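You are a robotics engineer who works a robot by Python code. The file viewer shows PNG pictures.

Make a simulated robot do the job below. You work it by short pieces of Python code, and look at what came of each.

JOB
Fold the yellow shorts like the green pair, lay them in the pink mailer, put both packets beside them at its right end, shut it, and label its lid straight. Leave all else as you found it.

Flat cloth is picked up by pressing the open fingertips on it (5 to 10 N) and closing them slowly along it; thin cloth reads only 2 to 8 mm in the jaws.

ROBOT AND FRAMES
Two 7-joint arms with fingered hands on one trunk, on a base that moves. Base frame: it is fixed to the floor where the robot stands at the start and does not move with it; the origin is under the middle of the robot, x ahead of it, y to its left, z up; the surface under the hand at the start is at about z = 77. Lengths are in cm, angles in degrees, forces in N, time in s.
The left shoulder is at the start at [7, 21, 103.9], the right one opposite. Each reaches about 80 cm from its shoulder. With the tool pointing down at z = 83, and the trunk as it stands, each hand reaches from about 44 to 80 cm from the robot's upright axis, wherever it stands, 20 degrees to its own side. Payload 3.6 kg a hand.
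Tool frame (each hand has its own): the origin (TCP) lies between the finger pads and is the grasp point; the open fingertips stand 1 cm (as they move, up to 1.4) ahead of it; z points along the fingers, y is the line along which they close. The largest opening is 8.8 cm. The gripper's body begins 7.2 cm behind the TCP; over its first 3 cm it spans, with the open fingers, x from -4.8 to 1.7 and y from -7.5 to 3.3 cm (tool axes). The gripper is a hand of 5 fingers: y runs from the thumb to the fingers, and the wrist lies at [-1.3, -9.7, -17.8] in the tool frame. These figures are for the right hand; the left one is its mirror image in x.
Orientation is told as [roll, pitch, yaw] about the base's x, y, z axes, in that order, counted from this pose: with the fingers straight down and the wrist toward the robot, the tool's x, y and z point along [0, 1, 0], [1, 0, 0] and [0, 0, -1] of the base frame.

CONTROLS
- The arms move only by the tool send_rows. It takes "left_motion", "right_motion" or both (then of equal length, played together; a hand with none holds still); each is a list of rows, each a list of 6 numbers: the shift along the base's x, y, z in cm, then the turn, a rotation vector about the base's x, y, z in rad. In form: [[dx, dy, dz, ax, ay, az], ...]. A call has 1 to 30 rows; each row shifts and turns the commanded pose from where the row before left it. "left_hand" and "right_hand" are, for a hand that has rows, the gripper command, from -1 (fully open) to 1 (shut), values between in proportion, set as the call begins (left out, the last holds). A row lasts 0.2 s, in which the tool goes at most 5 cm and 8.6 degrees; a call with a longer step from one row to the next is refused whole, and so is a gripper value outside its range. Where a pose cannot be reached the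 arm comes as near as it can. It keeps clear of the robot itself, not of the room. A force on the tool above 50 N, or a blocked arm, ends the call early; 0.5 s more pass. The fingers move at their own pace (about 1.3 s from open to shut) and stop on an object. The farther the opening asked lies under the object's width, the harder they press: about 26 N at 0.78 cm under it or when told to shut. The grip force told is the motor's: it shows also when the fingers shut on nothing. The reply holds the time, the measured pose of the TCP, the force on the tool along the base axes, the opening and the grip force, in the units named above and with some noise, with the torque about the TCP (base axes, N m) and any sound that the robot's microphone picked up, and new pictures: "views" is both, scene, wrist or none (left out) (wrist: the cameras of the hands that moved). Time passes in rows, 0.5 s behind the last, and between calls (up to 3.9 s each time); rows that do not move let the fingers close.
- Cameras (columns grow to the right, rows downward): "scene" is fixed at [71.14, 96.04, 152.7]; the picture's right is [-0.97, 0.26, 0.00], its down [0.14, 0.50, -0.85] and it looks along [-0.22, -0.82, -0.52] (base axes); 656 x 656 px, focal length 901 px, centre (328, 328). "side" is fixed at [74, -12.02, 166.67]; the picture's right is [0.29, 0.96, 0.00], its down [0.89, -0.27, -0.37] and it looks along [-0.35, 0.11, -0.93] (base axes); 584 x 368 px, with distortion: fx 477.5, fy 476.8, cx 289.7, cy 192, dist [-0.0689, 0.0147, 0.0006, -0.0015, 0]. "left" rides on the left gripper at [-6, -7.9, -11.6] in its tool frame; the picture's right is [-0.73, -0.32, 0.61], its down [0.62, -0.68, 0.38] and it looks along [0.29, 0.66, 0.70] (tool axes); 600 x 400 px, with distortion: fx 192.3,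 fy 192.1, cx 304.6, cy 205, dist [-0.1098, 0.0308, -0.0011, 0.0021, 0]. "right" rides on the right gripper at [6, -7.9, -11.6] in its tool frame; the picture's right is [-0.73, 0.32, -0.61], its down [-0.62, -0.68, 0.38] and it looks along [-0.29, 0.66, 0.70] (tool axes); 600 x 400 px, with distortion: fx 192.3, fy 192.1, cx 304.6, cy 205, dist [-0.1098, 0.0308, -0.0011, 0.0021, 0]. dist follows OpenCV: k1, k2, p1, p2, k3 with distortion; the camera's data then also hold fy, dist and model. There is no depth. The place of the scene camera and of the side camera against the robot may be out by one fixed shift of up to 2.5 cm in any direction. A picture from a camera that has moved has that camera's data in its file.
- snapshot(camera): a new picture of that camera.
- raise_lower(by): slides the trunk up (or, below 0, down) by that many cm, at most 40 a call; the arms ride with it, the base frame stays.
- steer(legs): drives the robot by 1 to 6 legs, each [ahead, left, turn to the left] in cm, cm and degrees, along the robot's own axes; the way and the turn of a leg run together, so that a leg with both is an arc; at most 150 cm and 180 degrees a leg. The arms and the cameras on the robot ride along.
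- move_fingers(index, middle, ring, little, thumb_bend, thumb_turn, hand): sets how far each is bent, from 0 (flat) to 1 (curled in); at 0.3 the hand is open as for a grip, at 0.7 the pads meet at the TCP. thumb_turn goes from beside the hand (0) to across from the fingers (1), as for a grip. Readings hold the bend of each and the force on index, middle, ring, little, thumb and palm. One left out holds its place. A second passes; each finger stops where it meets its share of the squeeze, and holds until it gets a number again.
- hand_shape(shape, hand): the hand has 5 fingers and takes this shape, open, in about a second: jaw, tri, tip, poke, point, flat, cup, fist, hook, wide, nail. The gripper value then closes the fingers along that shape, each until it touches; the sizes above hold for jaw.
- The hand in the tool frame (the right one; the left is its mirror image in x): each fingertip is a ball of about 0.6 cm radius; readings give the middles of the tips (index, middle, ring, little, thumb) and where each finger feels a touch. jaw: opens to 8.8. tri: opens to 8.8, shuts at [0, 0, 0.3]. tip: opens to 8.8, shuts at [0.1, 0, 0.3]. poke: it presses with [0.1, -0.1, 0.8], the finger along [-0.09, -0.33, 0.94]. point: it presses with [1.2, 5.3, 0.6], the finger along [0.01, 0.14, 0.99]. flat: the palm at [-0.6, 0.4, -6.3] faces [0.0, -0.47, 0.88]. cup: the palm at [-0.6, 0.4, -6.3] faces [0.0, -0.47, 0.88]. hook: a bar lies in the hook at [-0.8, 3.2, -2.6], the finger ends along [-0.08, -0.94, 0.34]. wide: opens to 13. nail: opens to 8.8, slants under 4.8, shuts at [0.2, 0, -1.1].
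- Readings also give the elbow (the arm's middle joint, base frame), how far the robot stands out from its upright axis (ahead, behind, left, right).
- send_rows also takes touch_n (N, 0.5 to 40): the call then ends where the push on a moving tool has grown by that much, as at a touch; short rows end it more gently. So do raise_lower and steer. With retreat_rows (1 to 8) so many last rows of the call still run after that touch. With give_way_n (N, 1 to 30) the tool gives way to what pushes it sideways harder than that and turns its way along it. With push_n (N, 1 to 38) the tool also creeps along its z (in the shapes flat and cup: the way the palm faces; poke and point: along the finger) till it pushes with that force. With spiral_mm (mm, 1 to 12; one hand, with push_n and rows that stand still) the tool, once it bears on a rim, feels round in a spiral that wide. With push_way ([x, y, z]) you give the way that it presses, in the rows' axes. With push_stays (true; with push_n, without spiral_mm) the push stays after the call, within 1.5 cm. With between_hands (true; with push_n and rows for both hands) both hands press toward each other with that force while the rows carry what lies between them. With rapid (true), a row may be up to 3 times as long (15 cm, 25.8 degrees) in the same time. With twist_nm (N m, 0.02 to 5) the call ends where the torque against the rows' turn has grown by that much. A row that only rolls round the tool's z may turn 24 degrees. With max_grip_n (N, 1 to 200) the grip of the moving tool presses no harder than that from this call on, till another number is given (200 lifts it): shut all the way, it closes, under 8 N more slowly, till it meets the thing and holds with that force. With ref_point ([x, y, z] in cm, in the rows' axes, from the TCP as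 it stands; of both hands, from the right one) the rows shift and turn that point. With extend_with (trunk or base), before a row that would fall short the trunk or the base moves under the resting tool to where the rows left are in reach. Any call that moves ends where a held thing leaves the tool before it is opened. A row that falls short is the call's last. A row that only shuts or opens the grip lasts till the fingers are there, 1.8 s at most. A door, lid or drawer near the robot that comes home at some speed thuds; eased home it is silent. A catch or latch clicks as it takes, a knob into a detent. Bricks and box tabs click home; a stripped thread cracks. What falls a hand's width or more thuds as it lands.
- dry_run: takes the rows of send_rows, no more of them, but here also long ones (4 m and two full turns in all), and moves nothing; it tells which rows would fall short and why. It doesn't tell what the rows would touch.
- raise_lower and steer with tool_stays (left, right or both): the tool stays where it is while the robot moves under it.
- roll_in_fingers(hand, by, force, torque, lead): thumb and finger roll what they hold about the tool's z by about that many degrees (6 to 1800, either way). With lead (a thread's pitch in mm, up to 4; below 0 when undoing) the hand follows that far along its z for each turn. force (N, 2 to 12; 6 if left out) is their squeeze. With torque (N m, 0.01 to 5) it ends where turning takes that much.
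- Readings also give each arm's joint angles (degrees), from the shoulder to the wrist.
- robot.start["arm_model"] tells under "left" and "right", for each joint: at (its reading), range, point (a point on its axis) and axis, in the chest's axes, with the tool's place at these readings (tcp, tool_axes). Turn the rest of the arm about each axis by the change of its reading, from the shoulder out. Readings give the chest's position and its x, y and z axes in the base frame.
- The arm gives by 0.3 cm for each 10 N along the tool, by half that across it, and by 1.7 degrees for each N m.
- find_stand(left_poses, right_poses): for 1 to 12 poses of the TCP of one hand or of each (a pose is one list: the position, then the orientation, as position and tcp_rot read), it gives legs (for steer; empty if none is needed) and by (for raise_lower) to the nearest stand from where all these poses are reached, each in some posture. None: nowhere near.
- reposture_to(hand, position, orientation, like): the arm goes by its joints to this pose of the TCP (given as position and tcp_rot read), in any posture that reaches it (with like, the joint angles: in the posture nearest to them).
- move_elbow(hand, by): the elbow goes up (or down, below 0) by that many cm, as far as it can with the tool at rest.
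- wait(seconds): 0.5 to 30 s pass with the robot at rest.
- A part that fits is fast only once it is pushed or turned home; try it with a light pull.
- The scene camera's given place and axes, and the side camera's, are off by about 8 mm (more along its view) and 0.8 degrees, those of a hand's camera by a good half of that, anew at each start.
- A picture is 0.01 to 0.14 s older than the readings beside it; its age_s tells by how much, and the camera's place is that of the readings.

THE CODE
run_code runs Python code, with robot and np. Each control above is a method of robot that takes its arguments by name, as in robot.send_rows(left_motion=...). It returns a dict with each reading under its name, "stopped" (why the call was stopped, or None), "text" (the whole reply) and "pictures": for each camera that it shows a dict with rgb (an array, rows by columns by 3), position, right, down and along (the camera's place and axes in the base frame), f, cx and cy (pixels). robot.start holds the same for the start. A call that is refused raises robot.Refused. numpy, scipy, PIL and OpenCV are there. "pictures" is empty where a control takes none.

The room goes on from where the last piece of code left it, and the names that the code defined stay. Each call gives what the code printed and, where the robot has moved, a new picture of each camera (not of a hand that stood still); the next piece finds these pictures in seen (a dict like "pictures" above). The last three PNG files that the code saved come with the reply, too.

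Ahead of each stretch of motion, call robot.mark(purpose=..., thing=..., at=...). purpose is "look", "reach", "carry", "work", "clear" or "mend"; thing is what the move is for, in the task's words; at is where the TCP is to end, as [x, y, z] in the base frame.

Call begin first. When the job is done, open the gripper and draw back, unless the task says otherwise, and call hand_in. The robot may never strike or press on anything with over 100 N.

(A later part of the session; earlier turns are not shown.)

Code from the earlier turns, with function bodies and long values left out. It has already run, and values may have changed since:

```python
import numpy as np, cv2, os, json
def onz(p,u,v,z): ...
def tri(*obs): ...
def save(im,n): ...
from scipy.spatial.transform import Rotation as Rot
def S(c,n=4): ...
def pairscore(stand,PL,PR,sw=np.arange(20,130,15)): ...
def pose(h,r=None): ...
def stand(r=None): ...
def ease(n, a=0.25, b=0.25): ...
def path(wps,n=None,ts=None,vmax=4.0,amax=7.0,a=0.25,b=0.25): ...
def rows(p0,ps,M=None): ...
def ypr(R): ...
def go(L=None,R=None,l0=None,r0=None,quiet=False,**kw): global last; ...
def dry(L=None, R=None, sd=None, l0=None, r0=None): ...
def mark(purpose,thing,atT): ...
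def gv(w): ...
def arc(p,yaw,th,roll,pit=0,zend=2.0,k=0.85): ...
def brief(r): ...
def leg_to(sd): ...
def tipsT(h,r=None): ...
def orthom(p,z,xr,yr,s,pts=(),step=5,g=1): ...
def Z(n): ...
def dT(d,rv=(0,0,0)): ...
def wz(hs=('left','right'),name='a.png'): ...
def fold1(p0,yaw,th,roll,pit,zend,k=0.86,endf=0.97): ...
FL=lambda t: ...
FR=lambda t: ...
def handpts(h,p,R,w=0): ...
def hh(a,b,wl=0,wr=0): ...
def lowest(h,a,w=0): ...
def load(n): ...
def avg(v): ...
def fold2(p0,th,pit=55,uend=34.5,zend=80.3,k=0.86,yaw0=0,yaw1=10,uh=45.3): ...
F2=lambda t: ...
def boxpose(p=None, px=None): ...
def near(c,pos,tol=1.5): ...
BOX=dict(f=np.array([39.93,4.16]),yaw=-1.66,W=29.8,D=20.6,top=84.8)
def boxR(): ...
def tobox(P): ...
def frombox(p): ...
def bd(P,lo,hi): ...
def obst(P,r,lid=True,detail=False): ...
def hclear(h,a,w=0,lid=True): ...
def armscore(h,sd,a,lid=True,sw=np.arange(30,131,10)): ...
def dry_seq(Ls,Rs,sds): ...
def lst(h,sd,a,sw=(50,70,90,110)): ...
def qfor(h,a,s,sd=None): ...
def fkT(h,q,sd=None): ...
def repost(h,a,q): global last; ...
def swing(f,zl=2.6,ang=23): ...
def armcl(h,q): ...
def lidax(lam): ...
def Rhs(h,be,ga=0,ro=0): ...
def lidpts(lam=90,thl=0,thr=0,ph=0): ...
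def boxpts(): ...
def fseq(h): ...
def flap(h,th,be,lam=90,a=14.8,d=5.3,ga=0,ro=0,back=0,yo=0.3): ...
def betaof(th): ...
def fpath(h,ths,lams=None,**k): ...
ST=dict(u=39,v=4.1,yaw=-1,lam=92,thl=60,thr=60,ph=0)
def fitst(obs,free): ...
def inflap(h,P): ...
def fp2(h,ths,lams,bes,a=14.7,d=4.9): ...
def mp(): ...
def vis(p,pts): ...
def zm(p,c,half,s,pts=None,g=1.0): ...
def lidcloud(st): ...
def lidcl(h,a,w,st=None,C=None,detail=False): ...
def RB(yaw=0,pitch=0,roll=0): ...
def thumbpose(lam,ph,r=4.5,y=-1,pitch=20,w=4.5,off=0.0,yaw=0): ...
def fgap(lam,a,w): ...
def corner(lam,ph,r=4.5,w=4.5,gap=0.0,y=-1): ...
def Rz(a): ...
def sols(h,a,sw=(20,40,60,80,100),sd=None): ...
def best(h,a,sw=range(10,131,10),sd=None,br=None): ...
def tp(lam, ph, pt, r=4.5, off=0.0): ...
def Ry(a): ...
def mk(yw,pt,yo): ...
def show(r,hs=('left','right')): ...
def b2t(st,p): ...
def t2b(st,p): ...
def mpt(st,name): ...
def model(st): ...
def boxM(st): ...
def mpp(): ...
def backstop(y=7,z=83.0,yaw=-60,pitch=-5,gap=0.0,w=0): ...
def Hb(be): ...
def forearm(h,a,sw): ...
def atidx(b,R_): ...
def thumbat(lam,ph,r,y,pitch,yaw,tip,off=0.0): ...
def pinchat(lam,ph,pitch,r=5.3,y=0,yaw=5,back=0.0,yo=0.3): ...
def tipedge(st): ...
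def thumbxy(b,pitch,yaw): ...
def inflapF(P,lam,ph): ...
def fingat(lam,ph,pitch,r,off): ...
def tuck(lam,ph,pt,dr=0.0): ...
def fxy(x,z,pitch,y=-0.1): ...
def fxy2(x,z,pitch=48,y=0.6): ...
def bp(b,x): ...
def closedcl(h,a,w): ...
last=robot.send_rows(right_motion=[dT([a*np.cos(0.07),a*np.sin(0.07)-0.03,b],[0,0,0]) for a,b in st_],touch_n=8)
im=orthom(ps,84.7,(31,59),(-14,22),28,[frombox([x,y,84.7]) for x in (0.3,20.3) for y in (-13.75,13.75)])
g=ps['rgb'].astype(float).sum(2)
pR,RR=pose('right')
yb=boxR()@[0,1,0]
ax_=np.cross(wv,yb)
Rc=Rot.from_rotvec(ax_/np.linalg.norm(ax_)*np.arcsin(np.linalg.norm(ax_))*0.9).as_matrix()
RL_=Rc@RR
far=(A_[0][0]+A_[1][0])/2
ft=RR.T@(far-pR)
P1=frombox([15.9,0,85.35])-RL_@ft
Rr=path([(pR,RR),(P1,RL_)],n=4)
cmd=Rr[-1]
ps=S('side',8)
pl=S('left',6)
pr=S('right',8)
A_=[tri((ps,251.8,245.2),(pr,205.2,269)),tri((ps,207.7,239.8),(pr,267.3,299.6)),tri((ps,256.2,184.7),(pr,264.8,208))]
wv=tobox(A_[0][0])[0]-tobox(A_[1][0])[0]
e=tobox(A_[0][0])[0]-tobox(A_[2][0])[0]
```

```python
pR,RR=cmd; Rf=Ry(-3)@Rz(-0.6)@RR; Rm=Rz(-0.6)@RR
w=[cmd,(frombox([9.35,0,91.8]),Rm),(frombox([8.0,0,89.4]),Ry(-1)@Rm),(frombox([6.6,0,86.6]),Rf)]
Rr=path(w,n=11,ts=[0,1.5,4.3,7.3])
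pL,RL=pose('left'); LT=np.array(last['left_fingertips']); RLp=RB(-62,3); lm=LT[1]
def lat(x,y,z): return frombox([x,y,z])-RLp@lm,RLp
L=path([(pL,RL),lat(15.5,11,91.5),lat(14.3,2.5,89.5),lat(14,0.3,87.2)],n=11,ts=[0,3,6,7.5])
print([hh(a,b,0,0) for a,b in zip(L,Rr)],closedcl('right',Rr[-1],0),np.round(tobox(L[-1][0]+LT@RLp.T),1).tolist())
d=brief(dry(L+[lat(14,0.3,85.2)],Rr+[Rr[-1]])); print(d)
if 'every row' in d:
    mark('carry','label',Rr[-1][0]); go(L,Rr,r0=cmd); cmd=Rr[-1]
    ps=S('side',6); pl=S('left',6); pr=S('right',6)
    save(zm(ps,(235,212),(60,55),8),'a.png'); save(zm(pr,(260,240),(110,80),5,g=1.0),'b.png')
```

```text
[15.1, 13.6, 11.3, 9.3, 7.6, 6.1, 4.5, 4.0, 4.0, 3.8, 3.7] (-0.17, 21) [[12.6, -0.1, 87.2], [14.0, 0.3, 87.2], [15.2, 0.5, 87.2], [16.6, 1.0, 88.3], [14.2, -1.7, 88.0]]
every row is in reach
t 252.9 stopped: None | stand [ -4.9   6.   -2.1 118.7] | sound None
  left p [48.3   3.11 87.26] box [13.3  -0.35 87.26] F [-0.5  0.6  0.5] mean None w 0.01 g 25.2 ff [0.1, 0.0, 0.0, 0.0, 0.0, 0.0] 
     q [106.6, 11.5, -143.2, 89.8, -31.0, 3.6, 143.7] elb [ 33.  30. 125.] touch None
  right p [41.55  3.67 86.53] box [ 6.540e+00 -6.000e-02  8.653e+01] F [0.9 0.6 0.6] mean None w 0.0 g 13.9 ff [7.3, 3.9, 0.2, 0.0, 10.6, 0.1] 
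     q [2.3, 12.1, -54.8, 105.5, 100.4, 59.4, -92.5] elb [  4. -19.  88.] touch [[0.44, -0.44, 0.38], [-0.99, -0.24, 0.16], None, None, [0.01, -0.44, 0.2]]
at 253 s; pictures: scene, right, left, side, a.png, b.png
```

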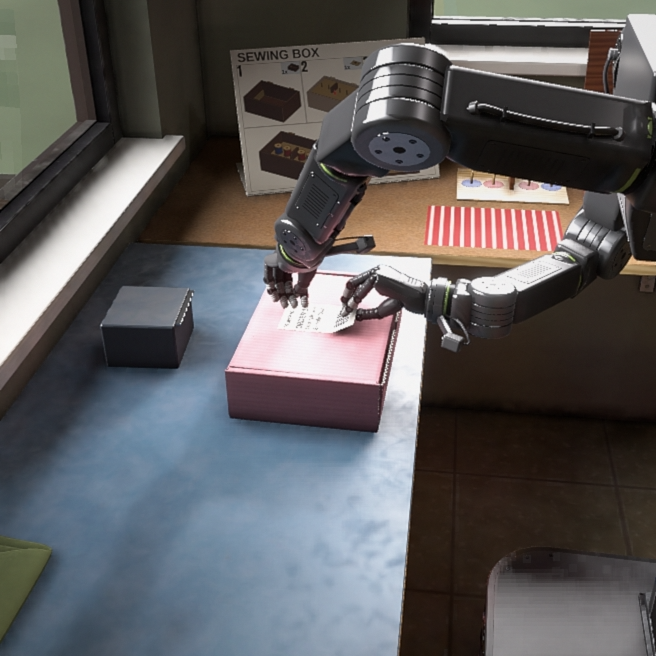

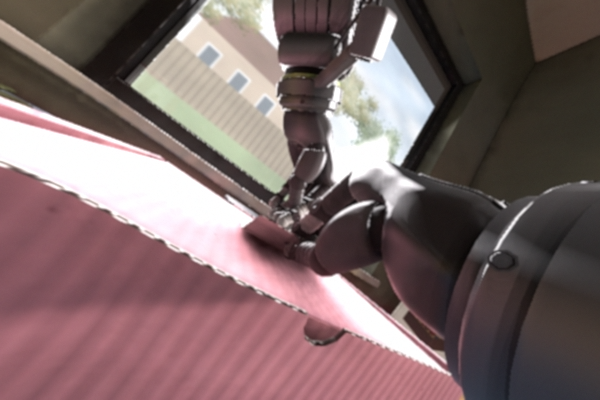

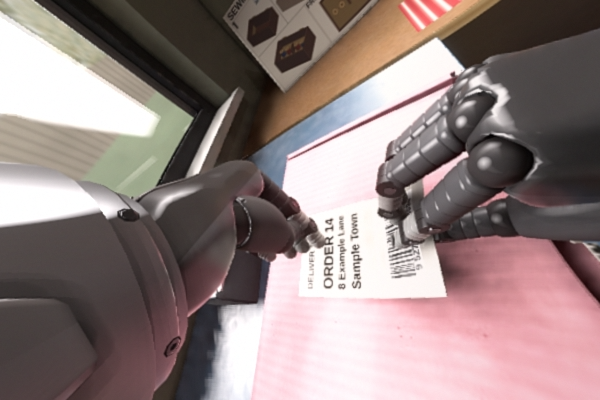

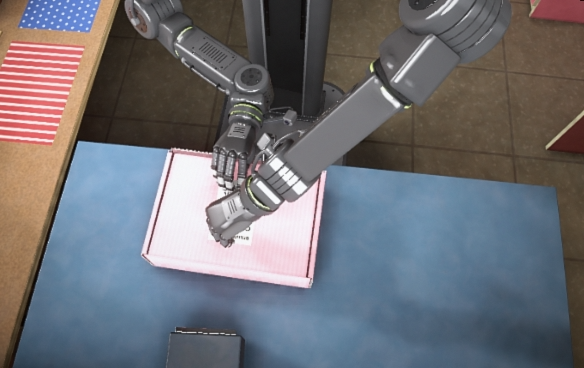

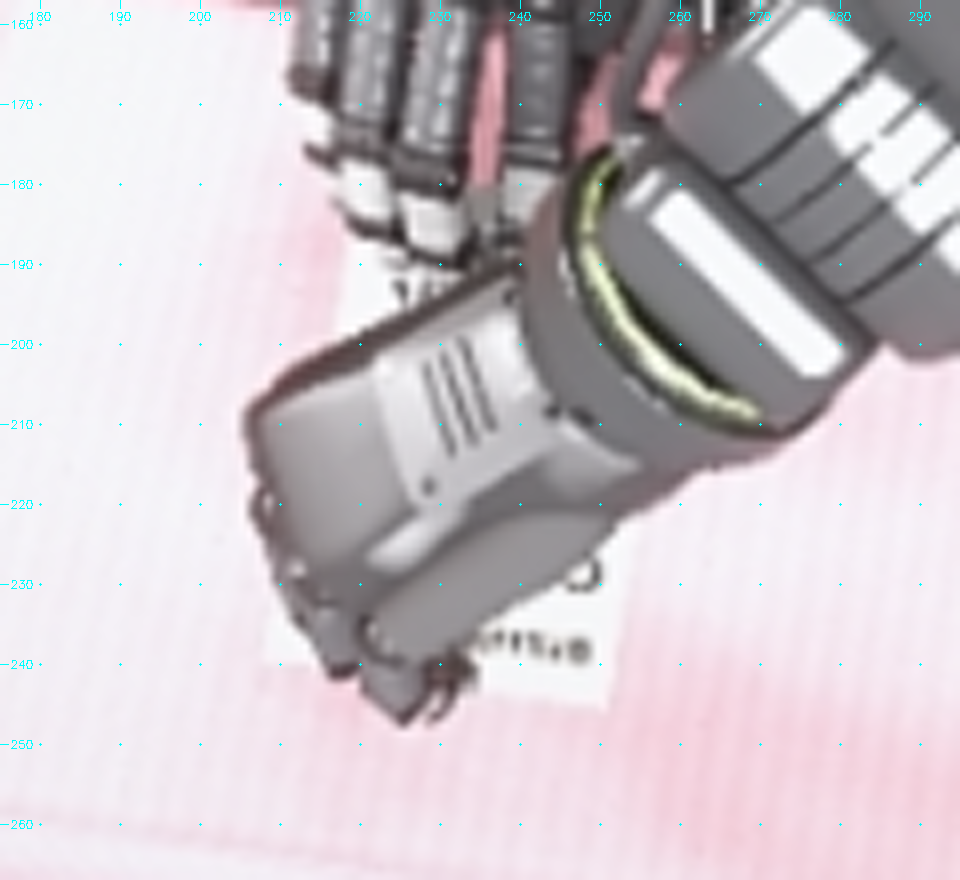

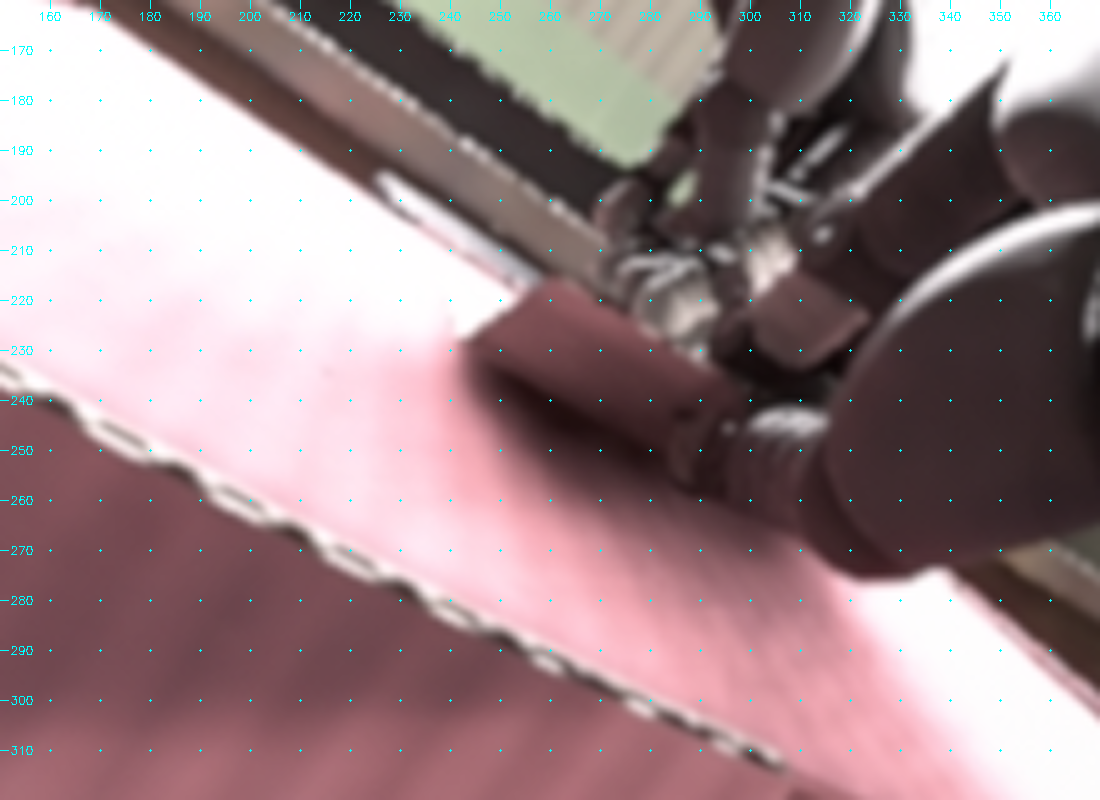

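```python
pc=S('scene',6)
pts=[frombox([x,y,84.7]) for x in (4.4,16.1) for y in (-3.85,3.85)]
save(np.hstack([orthom(pl,84.8,(36,58),(-12,20),26,pts),]),'a.png')
for c,px in ((ps,(250.7,245.5)),(ps,(207.5,239.7)),(pl,(298,297)),(pl,(330,298)),(pl,(375,299)),(pl,(307,203)),(pl,(370,198))): print(np.round(tobox(onz(c,*px,84.75))[0],2))
save(zm(pc,(315,315),(50,35),10),'b.png')
```

```text
[15.88  3.63 84.75]
[15.94 -4.02 84.75]
[16.04  3.81 84.75]
[12.83  3.77 84.75]
[ 9.33  3.75 84.75]
[15.96 -5.48 84.75]
[ 9.14 -4.03 84.75]
at 253 s; pictures: a.png, b.png
```

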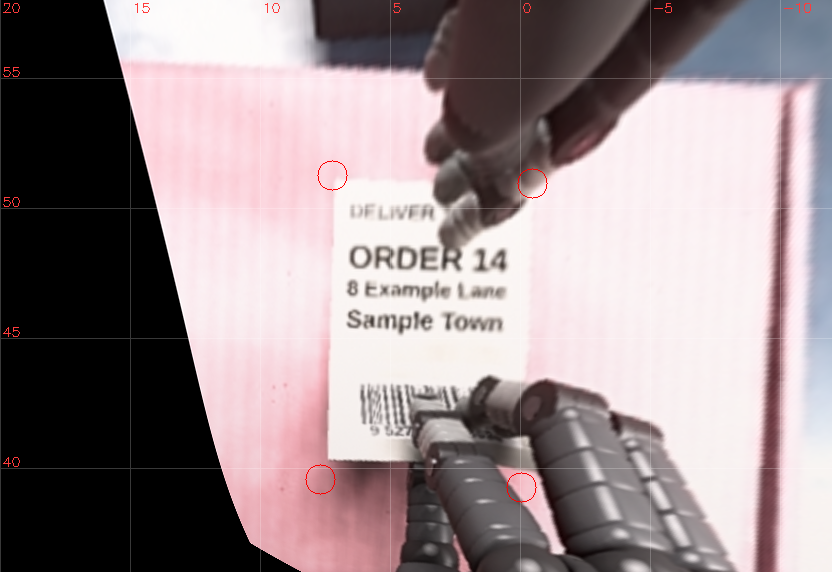

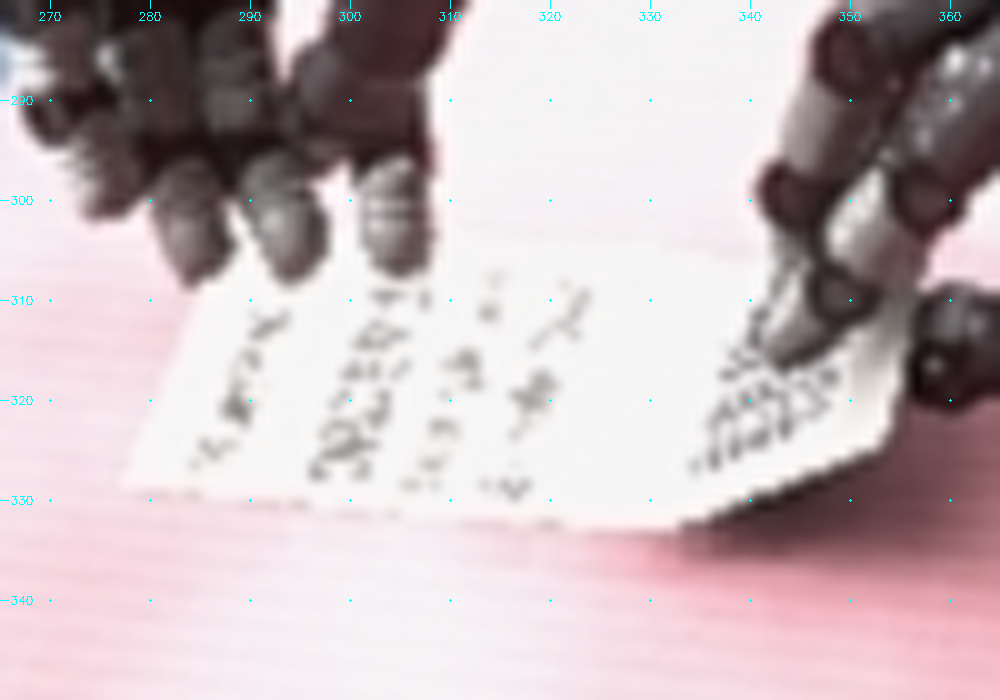

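```python
pL,RL=pose('left')
mark('work','label',pL-[0,0,1.8])
go([(pL-[0,0,z],RL) for z in (0.5,1.1,1.45)],None,quiet=True)
last=robot.send_rows(left_motion=Z(7),push_n=8,push_way=[0,0,-1],push_stays=True); show(last,['left'])
pR,RR=cmd; yv=RR@[0,1,0]; xb=boxR()@[1,0,0]
Rr=[(pR+yv*s,RR) for s in (0.35,0.7,0.9)]+[(pR+yv*0.9-xb*a+[0,0,b],RR) for a,b in ((0.5,0.05),(1.5,0.15),(2.7,0.3),(3.7,0.45))]
mark('clear','label',Rr[-1][0]); go(None,Rr,r0=cmd,right_hand=gv(1.6)); cmd=Rr[-1]; print(np.round(tobox(tipsT('right')),1).tolist())
pc=S('scene',4); save(zm(pc,(330,315),(60,40),8),'b.png')
```

```text
t 255.9 stopped: None | stand [ -5.1   5.9  -2.1 118.7] | sound None
  left p [48.21  2.97 85.74] box [13.22 -0.49 85.74] F [-0.1 -2.2  6.2] mean [-0.3 -0.7  7.1] w 0.01 g 25.9 ff [2.8, 0.0, 4.0, 0.0, 0.0, 0.0] 
     q [104.0, 11.2, -143.1, 88.2, -31.1, 2.8, 142.4] elb [ 33.  30. 124.] touch [[-0.45, -0.42, 0.48], None, [2.41, -0.01, 0.56], None, None]
t 258.0 stopped: None | stand [ -5.1   6.   -2.1 118.7] | sound None
  right p [38.53  3.65 87.73] box [ 3.52 -0.19 87.73] F [ 3.3  0.7 -3.1] mean None w 1.76 g 0.1 ff [0.0, 0.0, 0.0, 0.0, 0.6, 0.1] 
     q [-1.8, 13.3, -56.3, 111.0, 98.3, 61.3, -94.8] elb [  1. -20.  88.] touch [None, None, None, None, [0.1, -1.16, 0.3]]
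[[4.5, 0.3, 88.7], [4.5, -1.3, 88.7], [4.1, -2.7, 88.7], [3.4, -4.0, 89.4], [2.7, -0.0, 86.1]]
at 258 s; pictures: scene, right, left, side, b.png
```

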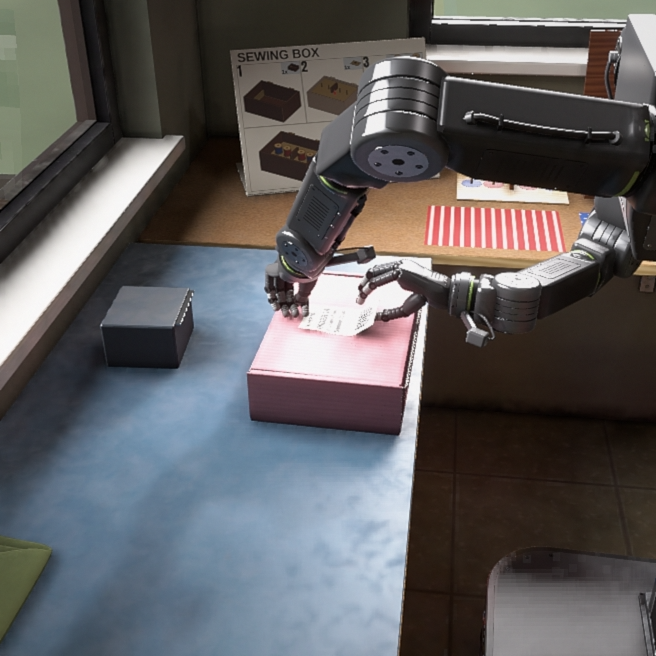

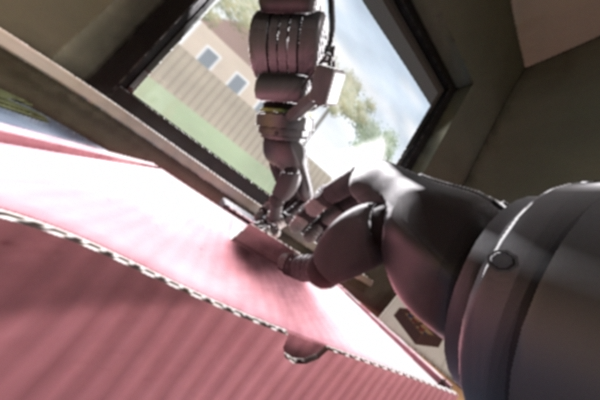

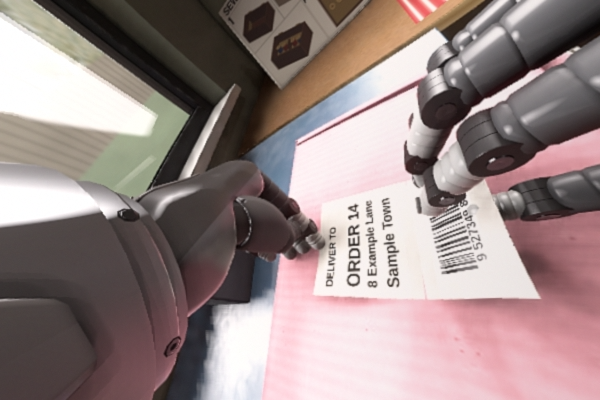

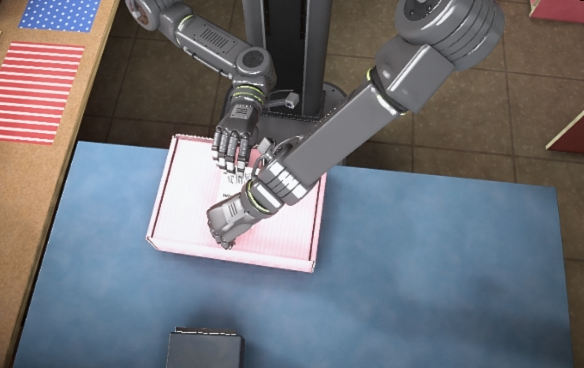

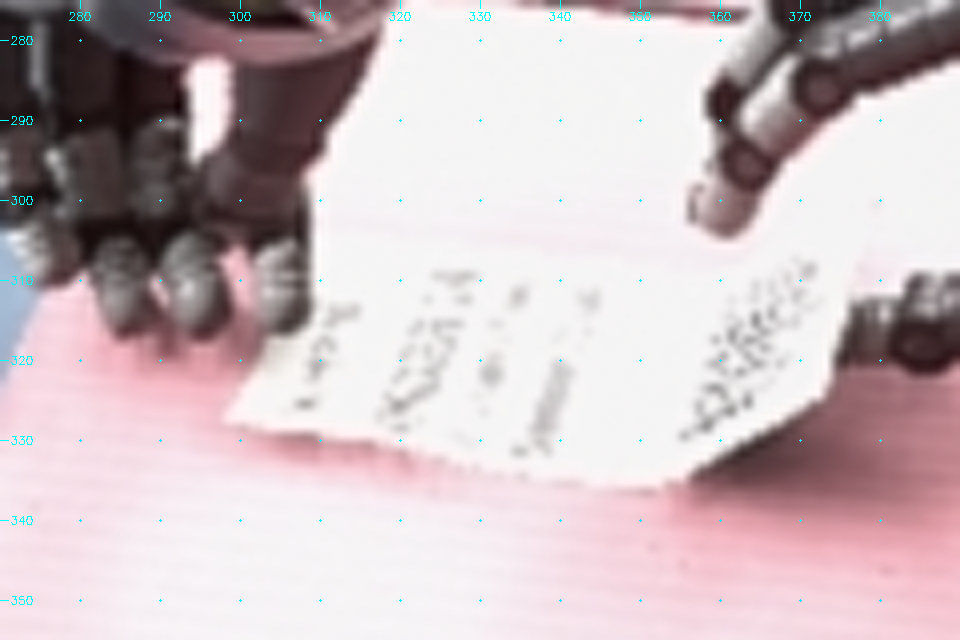

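```python
ps=S('side',6); pc=S('scene',6); pl=S('left',6); pr=S('right',6)
ST.update(u=31.8,v=4,yaw=-2.2); BOX['f']=np.array([31.8,4.])
save(zm(ps,(240,205),(110,80),5,pts=boxpts()),'a.png')
save(zm(pc,(335,350),(100,90),5,pts=boxpts()),'b.png')
save(np.hstack([zm(pl,(430,240),(140,100),2.8),zm(pr,(280,245),(70,70),4)]),'c.png')
```

```text
at 258 s; pictures: a.png, b.png, c.png
```

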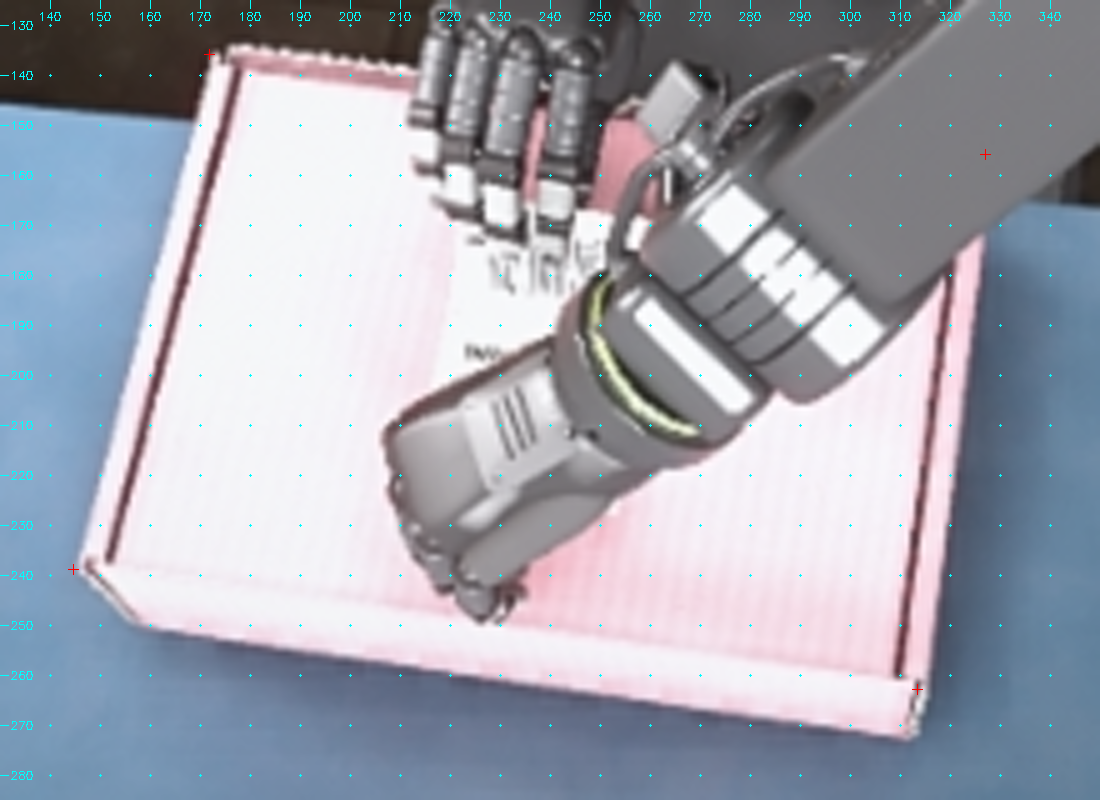

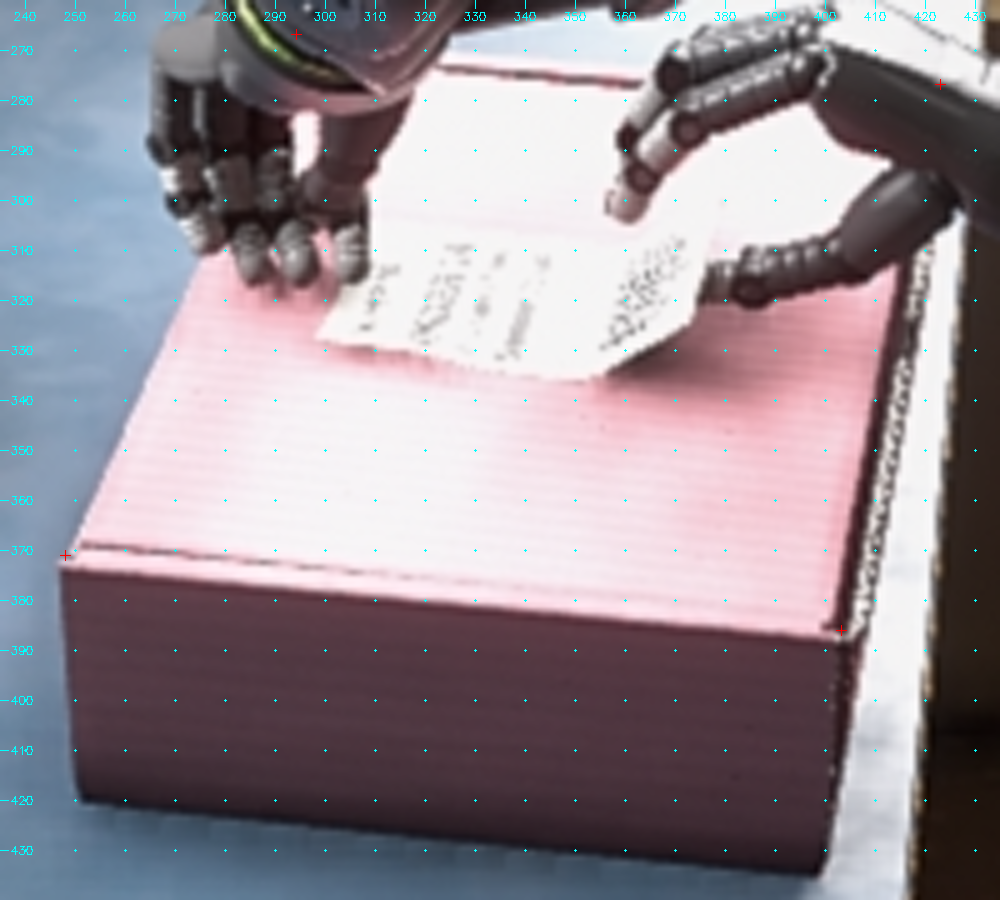

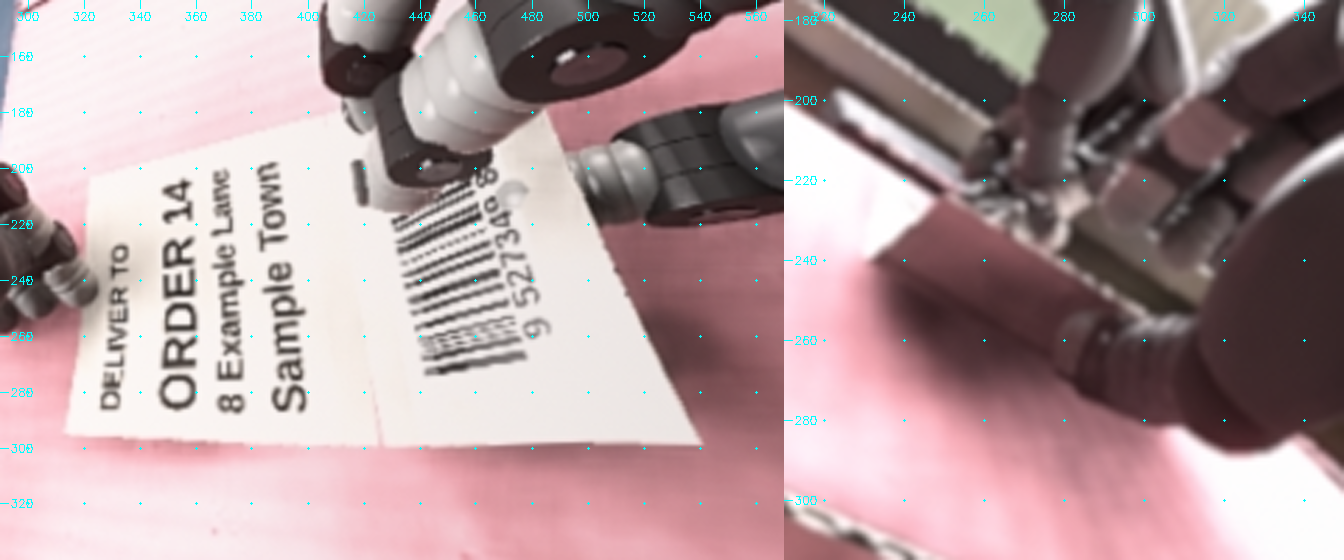

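```python
fitst([(ps,'RF',(171.7,136.3)),(ps,'RB',(145,239.3)),(ps,'LB',(315,262.5)),(ps,'LBb',(312.7,272.5)),(ps,'RBb',(157,250)),(pc,'LB',(246.7,373.5)),(pc,'LBb',(251,420.5)),(pc,'LF',(402.5,388)),(pc,'LFb',(399.5,435.5))],['u','v','yaw'])
for nm,a,b in (('far left',(313,294),(298,327.7)),('hinge1 left',(426,299),(353,336)),('near left',(540.5,298.3),(373,324.5))):
    t_=tri((pl,*a),(pc,*b)); print(nm,np.round(tobox(t_[0])[0],2),t_[1],np.round(tobox(onz(pl,*a,84.75))[0],2))
for px in ((322,203),(370,189),(350,295.5),(380,298)): print(px,np.round(tobox(onz(pl,*px,84.75))[0],2))
print(np.round(tobox(tipsT('left')),1).tolist(),np.round(tobox(tipsT('right')),1).tolist()); show(last,['left'])
save(orthom(pl,84.75,(33,54),(-12,16),32,[frombox([x,y,84.75]) for x in (7.1,16.0) for y in (-3.95,3.75)]),'a.png')
```

```text
{'u': 31.85, 'v': 4.25, 'yaw': -2.19, 'lam': 0, 'thl': 87, 'thr': 86, 'ph': 90, 'tilt': 0, 'roll': 0, 'dz': 0}
[[1.2, -0.0], [0.9, -0.0], [-0.1, 0.7], [0.0, 0.4], [0.4, 0.8], [0.5, -1.3], [-0.6, -0.7], [0.2, -1.0], [1.0, -0.2]]
far left [16.18  3.28 85.11] [0.07, 0.07] [16.54  3.24 84.75]
hinge1 left [ 8.7  3.4 84.6] [0.49, 0.49] [ 9.18  3.44 84.75]
near left [ 5.42  3.44 86.75] [0.02, 0.02] [ 5.04  3.31 84.75]
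(322, 203) [16.11 -4.33 84.75]
(370, 189) [11.67 -4.3  84.75]
(350, 295.5) [13.57  3.27 84.75]
(380, 298) [11.63  3.39 84.75]
[[15.8, -0.2, 85.6], [17.2, -0.1, 85.7], [18.6, 0.3, 85.7], [19.8, 0.8, 86.8], [17.4, -2.0, 86.4]] [[7.7, 0.1, 88.7], [7.7, -1.4, 88.7], [7.3, -2.8, 88.7], [6.6, -4.1, 89.4], [5.9, -0.2, 86.1]]
t 258.0 stopped: None | stand [ -5.1   6.   -2.1 118.7] | sound None
  left p [48.26  3.04 85.69] box [16.45 -0.58 85.69] F [-1.9  0.3  7.5] mean None w 0.01 g 26.4 ff [6.2, 0.1, 1.4, 0.0, 0.0, 0.0] 
     q [104.1, 11.1, -143.1, 88.2, -31.0, 2.9, 142.5] elb [ 33.  30. 124.] touch [[-0.26, -0.49, 0.55], None, [2.47, -0.04, 0.66], None, None]
at 258 s; pictures: a.png
```

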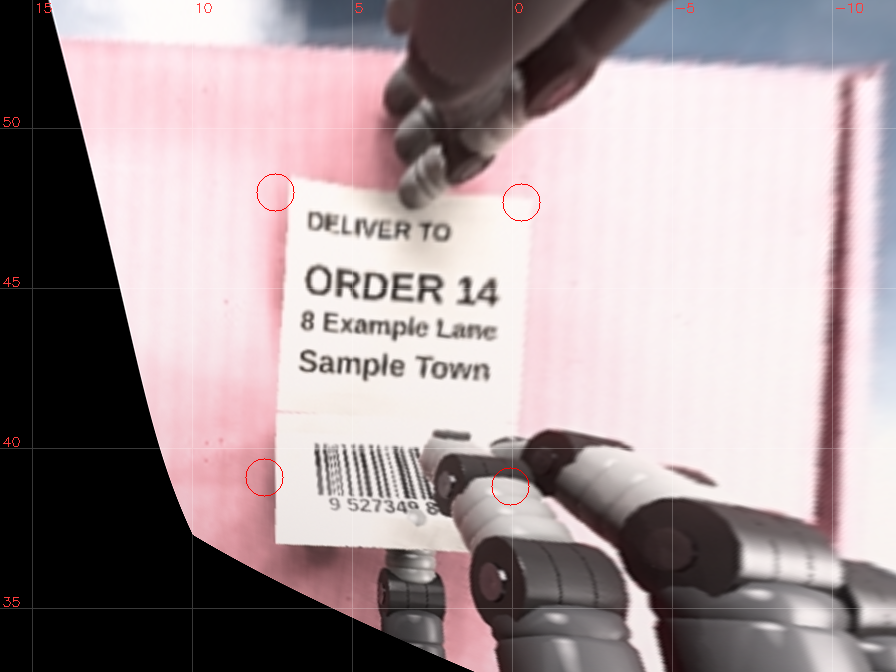

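```python
pL,RL=pose('left'); LT=np.array(last['left_fingertips']); RLp=RB(-62,3)
def lidx(x,y,z): return frombox([x,y,z])-RLp@LT[0],RLp
L=path([(pL,RL),lidx(15.2,-0.2,86.6),lidx(11.3,-0.3,86.8),lidx(10.4,-0.4,85.85)],n=6,ts=[0,1.2,3.5,4.8])
print([hh(a,pose('right'),0,1.7) for a in L])
d=brief(dry(L+[lidx(10.4,-0.4,85.2)],None)); print(d)
if 'every row' in d:
    mark('mend','label',L[-1][0]); go(L,None,quiet=True); print(last['stopped'])
    last=robot.send_rows(left_motion=Z(7),push_n=18,push_way=[0,0,-1],push_stays=True); show(last); print(np.round(tobox(tipsT('left')),1).tolist())
```

```text
[3.9, 4.0, 3.5, 1.8, 1.2, 1.0]
every row is in reach
None
t 261.2 stopped: None | stand [ -5.1   6.1  -2.1 118.8] | sound None
  left p [43.12  2.95 85.53] box [11.31 -0.87 85.53] F [ 2.6 -2.  17.3] mean [ 2.1 -1.9 15.1] w 0.01 g 26.0 ff [15.3, 0.1, 2.5, 0.1, 0.0, 0.0] 
     q [108.1, 10.1, -146.8, 101.2, -10.3, -8.7, 124.6] elb [ 32.  30. 126.] touch [[-0.5, -0.5, 0.53], None, [2.28, 0.01, 0.63], None, None]
  right p [38.2   3.62 87.66] box [ 6.37 -0.39 87.66] F [-0.8  0.8 -0.3] mean [ 0.4 -0.  -0.7] w 1.67 g 0.1 ff [0.0, 0.1, 0.2, 0.0, 0.4, 0.0] 
     q [-1.9, 13.3, -56.4, 111.0, 98.3, 61.3, -94.7] elb [  1. -20.  89.] touch [None, None, None, None, [0.13, -1.06, 0.28]]
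[[10.7, -0.6, 85.5], [12.1, -0.4, 85.6], [13.4, 0.1, 85.5], [14.7, 0.5, 86.7], [12.3, -2.3, 86.3]]
at 261 s; pictures: scene, left, side
```

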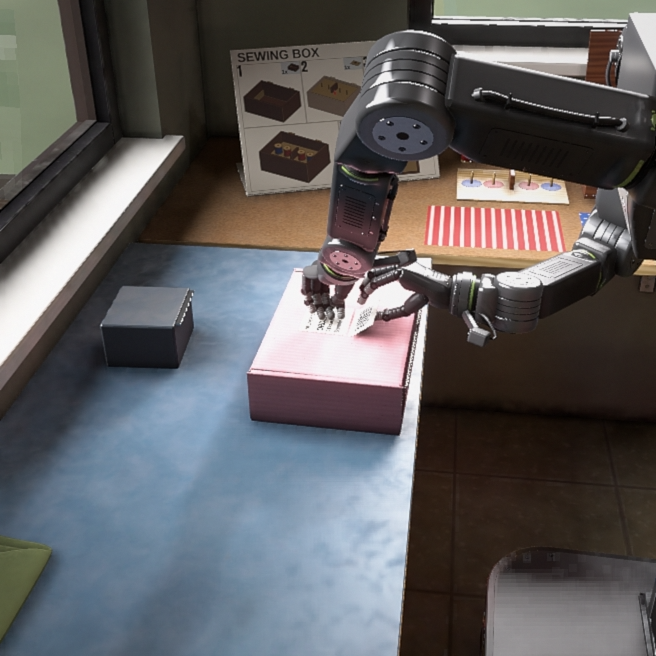

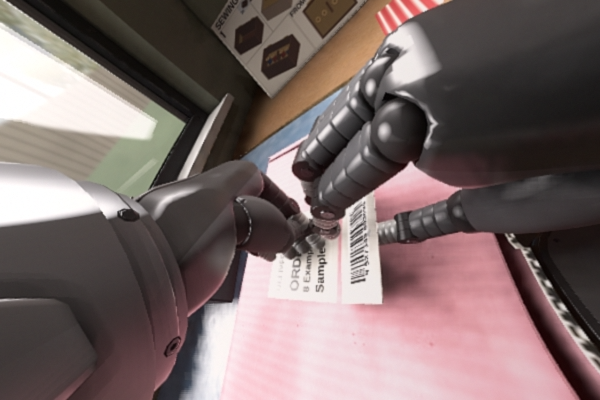

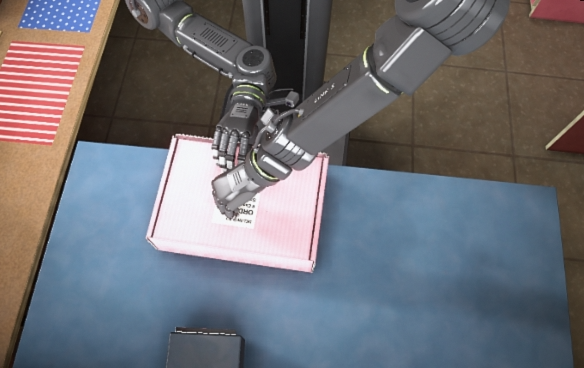

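```python
xb=boxR()@[1,0,0]; pR,RR=pose('right')
mark('mend','label',pR-xb*1.8)
go(None,[(pR-xb*a+[0,0,0.0],RR) for a in (0.25,0.55,0.9,1.3,1.8)],touch_n=10); show(last,['left']); print(np.round(tobox(tipsT('right')),1).tolist())
pc=S('scene',4); pl=S('left',4); save(np.hstack([zm(pc,(350,315),(55,40),6),zm(pl,(370,240),(80,80),3)]),'b.png')
```

```text
t 263.6 stopped: None | stand [ -5.2   6.1  -2.1 118.8] | sound None
  right p [36.55  3.79 87.53] box [ 4.72 -0.28 87.53] F [-0.   0.9 -0.1] mean None w 1.67 g 0.0 ff [0.0, 0.0, 0.0, 0.1, 0.1, 0.1] 
     q [-3.9, 13.8, -57.5, 112.2, 96.2, 62.3, -94.3] elb [  0. -21.  88.] touch None
t 263.6 stopped: None | stand [ -5.2   6.1  -2.1 118.8] | sound None
  left p [42.84  2.81 85.55] box [11.04 -1.02 85.55] F [ 0.3 -0.2 18.5] mean None w 0.01 g 25.8 ff [13.2, 0.0, 3.8, 0.0, 0.1, 0.0] 
     q [108.1, 9.9, -146.8, 101.2, -10.2, -8.7, 124.5] elb [ 32.  30. 126.] touch [[-0.54, -0.69, 0.66], None, [2.33, -0.09, 0.6], None, None]
[[5.7, 0.2, 88.5], [5.7, -1.3, 88.5], [5.3, -2.8, 88.5], [4.6, -4.1, 89.2], [4.0, -0.1, 86.2]]
at 264 s; pictures: scene, right, side, b.png
```

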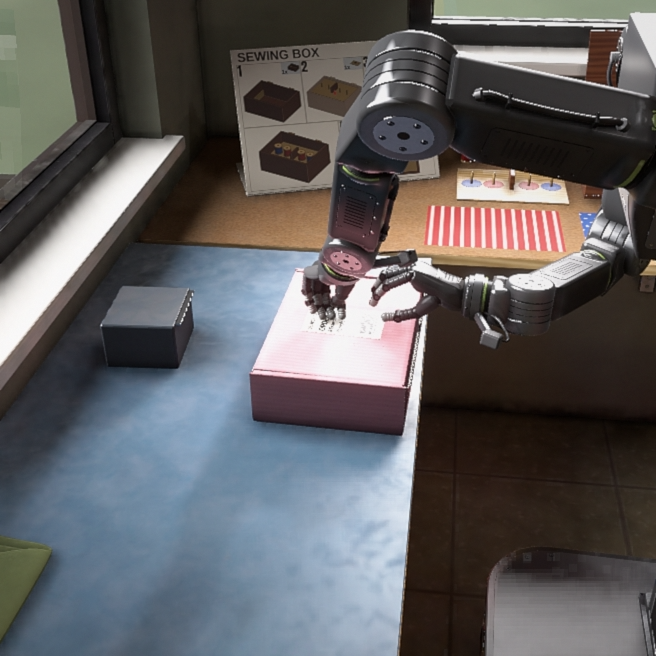

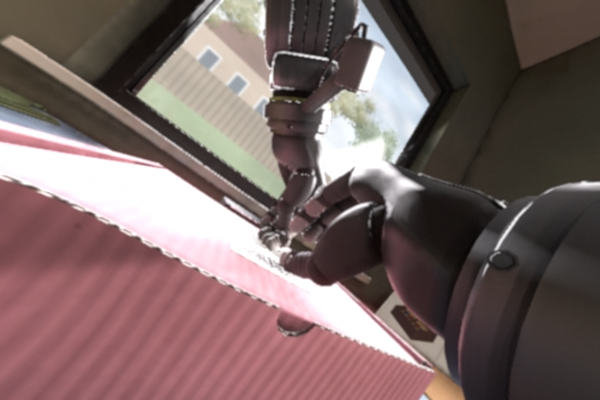

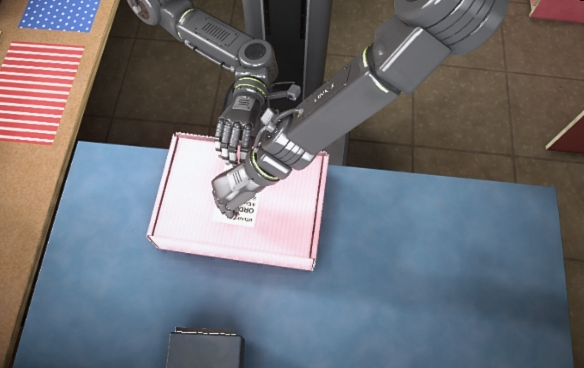

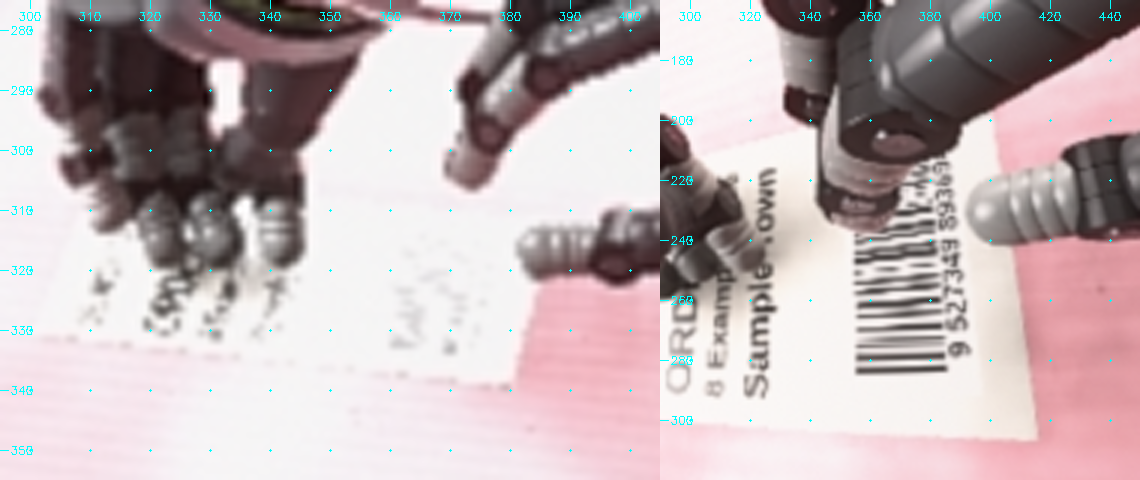

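```python
ps=S('side',4)
BOX['f']=np.array([31.45,4.25]); ST.update(u=31.45)
save(zm(ps,(240,205),(110,80),5,pts=boxpts()),'a.png')
pR,RR=pose('right'); FT=np.array(last['right_fingertips']); RW=RB(0,58); fm=(FT[0]+FT[1])/2
def fw(x,z,y=-0.6): return frombox([x,y,z])-RW@fm,RW
w=[(pR,RR),(pR-xb*2.5+[0,0,0.4],RR),fw(-1.6,87.3),fw(-2.0,84.3),fw(-1.5,82.6)]
Rr=path(w,n=9); Rp=[fw(-1.5+x,82.6) for x in (1,2,3,4,5,5.6)]
print([closedcl('right',a,1.7)[0] for a in Rr],[hh(pose('left'),a,0,1.7) for a in Rp],[lowest('right',a,1.7) for a in Rr[-2:]])
print(brief(dry(None,Rr+Rp)))
```

```text
[0.34, 0.56, 0.59, 0.61, 1.77, 1.31, 0.84, 0.57, 0.34] [9.2, 8.9, 8.3, 7.3, 6.4, 5.8] [78.5, 78.0]
every row is in reach
at 264 s; pictures: scene, side, a.png
```

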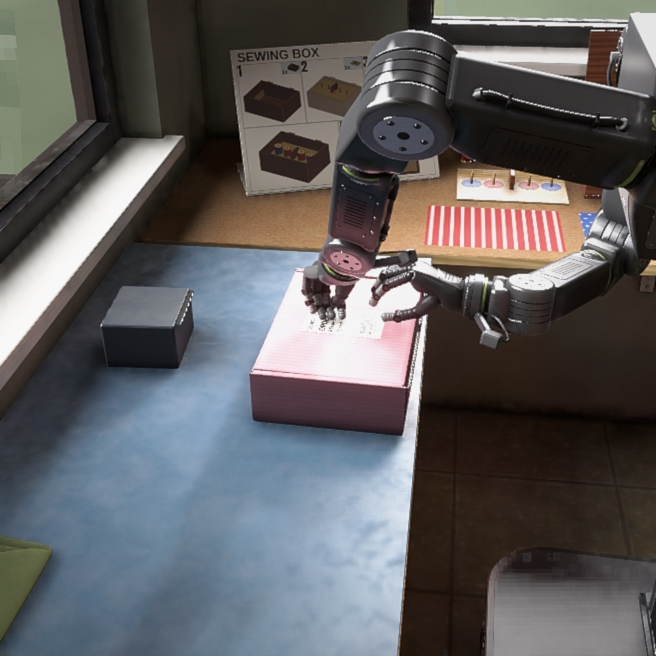

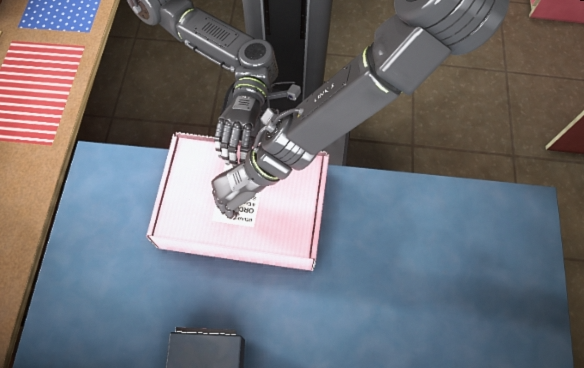

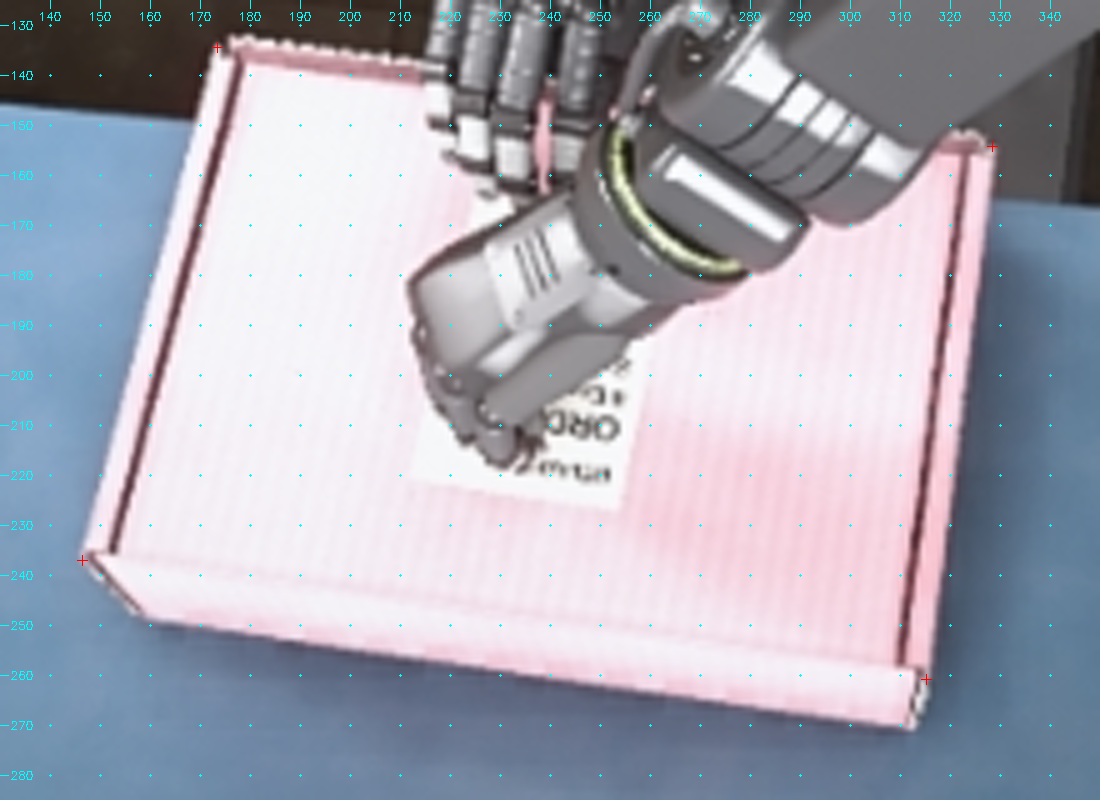

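```python
mark('reach','mailer',Rr[-1][0]); go(None,Rr,quiet=True); cmd=Rr[-1]; print(last['stopped'])
mark('work','label',pose('left')[0])
last=robot.send_rows(left_motion=Z(4),push_n=9,push_way=[0,0,-1],push_stays=True); show(last)
Rp=[fw(-1.5+6.1*x,82.6) for x in ease(11,0.25,0.25)]
mark('work','label',Rp[-1][0]); go(None,Rp,r0=cmd); cmd=Rp[-1]; show(last,['left'])
```

```text
None
t 266.9 stopped: None | stand [ -5.1   6.   -2.1 118.7] | sound None
  left p [42.9   2.91 85.59] box [11.49 -0.9  85.59] F [-0.9 -0.8  9.1] mean [-0.3 -1.2 12.9] w 0.01 g 26.5 ff [5.7, 0.1, 2.7, 0.1, 0.1, 0.0] 
     q [108.5, 10.1, -146.8, 101.6, -10.0, -8.6, 124.4] elb [ 32.  30. 126.] touch [[-0.37, -0.63, 0.66], None, [2.29, -0.02, 0.6], None, None]
  right p [29.07  4.04 81.75] box [-2.37 -0.3  81.75] F [-0.4  0.1  0.1] mean [0.1 0.1 0.1] w 1.67 g 0.0 ff [0.1, 0.0, 0.0, 0.0, 0.1, 0.1] 
     q [-11.6, 17.8, -63.7, 104.9, 79.4, 66.3, -81.2] elb [ -4. -22.  89.] touch None
t 269.8 stopped: None | stand [ -5.1   6.   -2.1 118.7] | sound None
  right p [34.9   3.84 81.96] box [ 3.46 -0.28 81.96] F [-5.7  0.5 -0.8] mean None w 1.69 g 0.1 ff [2.7, 2.6, 0.1, 0.1, 0.0, 0.0] 
     q [-5.9, 15.4, -59.0, 101.3, 84.4, 60.9, -81.6] elb [ -1. -21.  89.] touch [[0.71, 1.5, 1.05], [-0.96, 2.92, -0.06], None, None, None]
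t 269.8 stopped: None | stand [ -5.1   6.   -2.1 118.7] | sound None
  left p [42.93  2.95 85.47] box [11.52 -0.86 85.47] F [ 2.  -0.4  7.2] mean None w 0.01 g 26.1 ff [4.5, 0.0, 2.7, 0.0, 0.0, 0.0] 
     q [108.2, 10.1, -146.8, 101.4, -10.1, -8.6, 124.3] elb [ 33.  30. 126.] touch [[-0.38, -0.48, 0.61], None, [2.48, 0.06, 0.63], None, None]
at 270 s; pictures: scene, right, side
```

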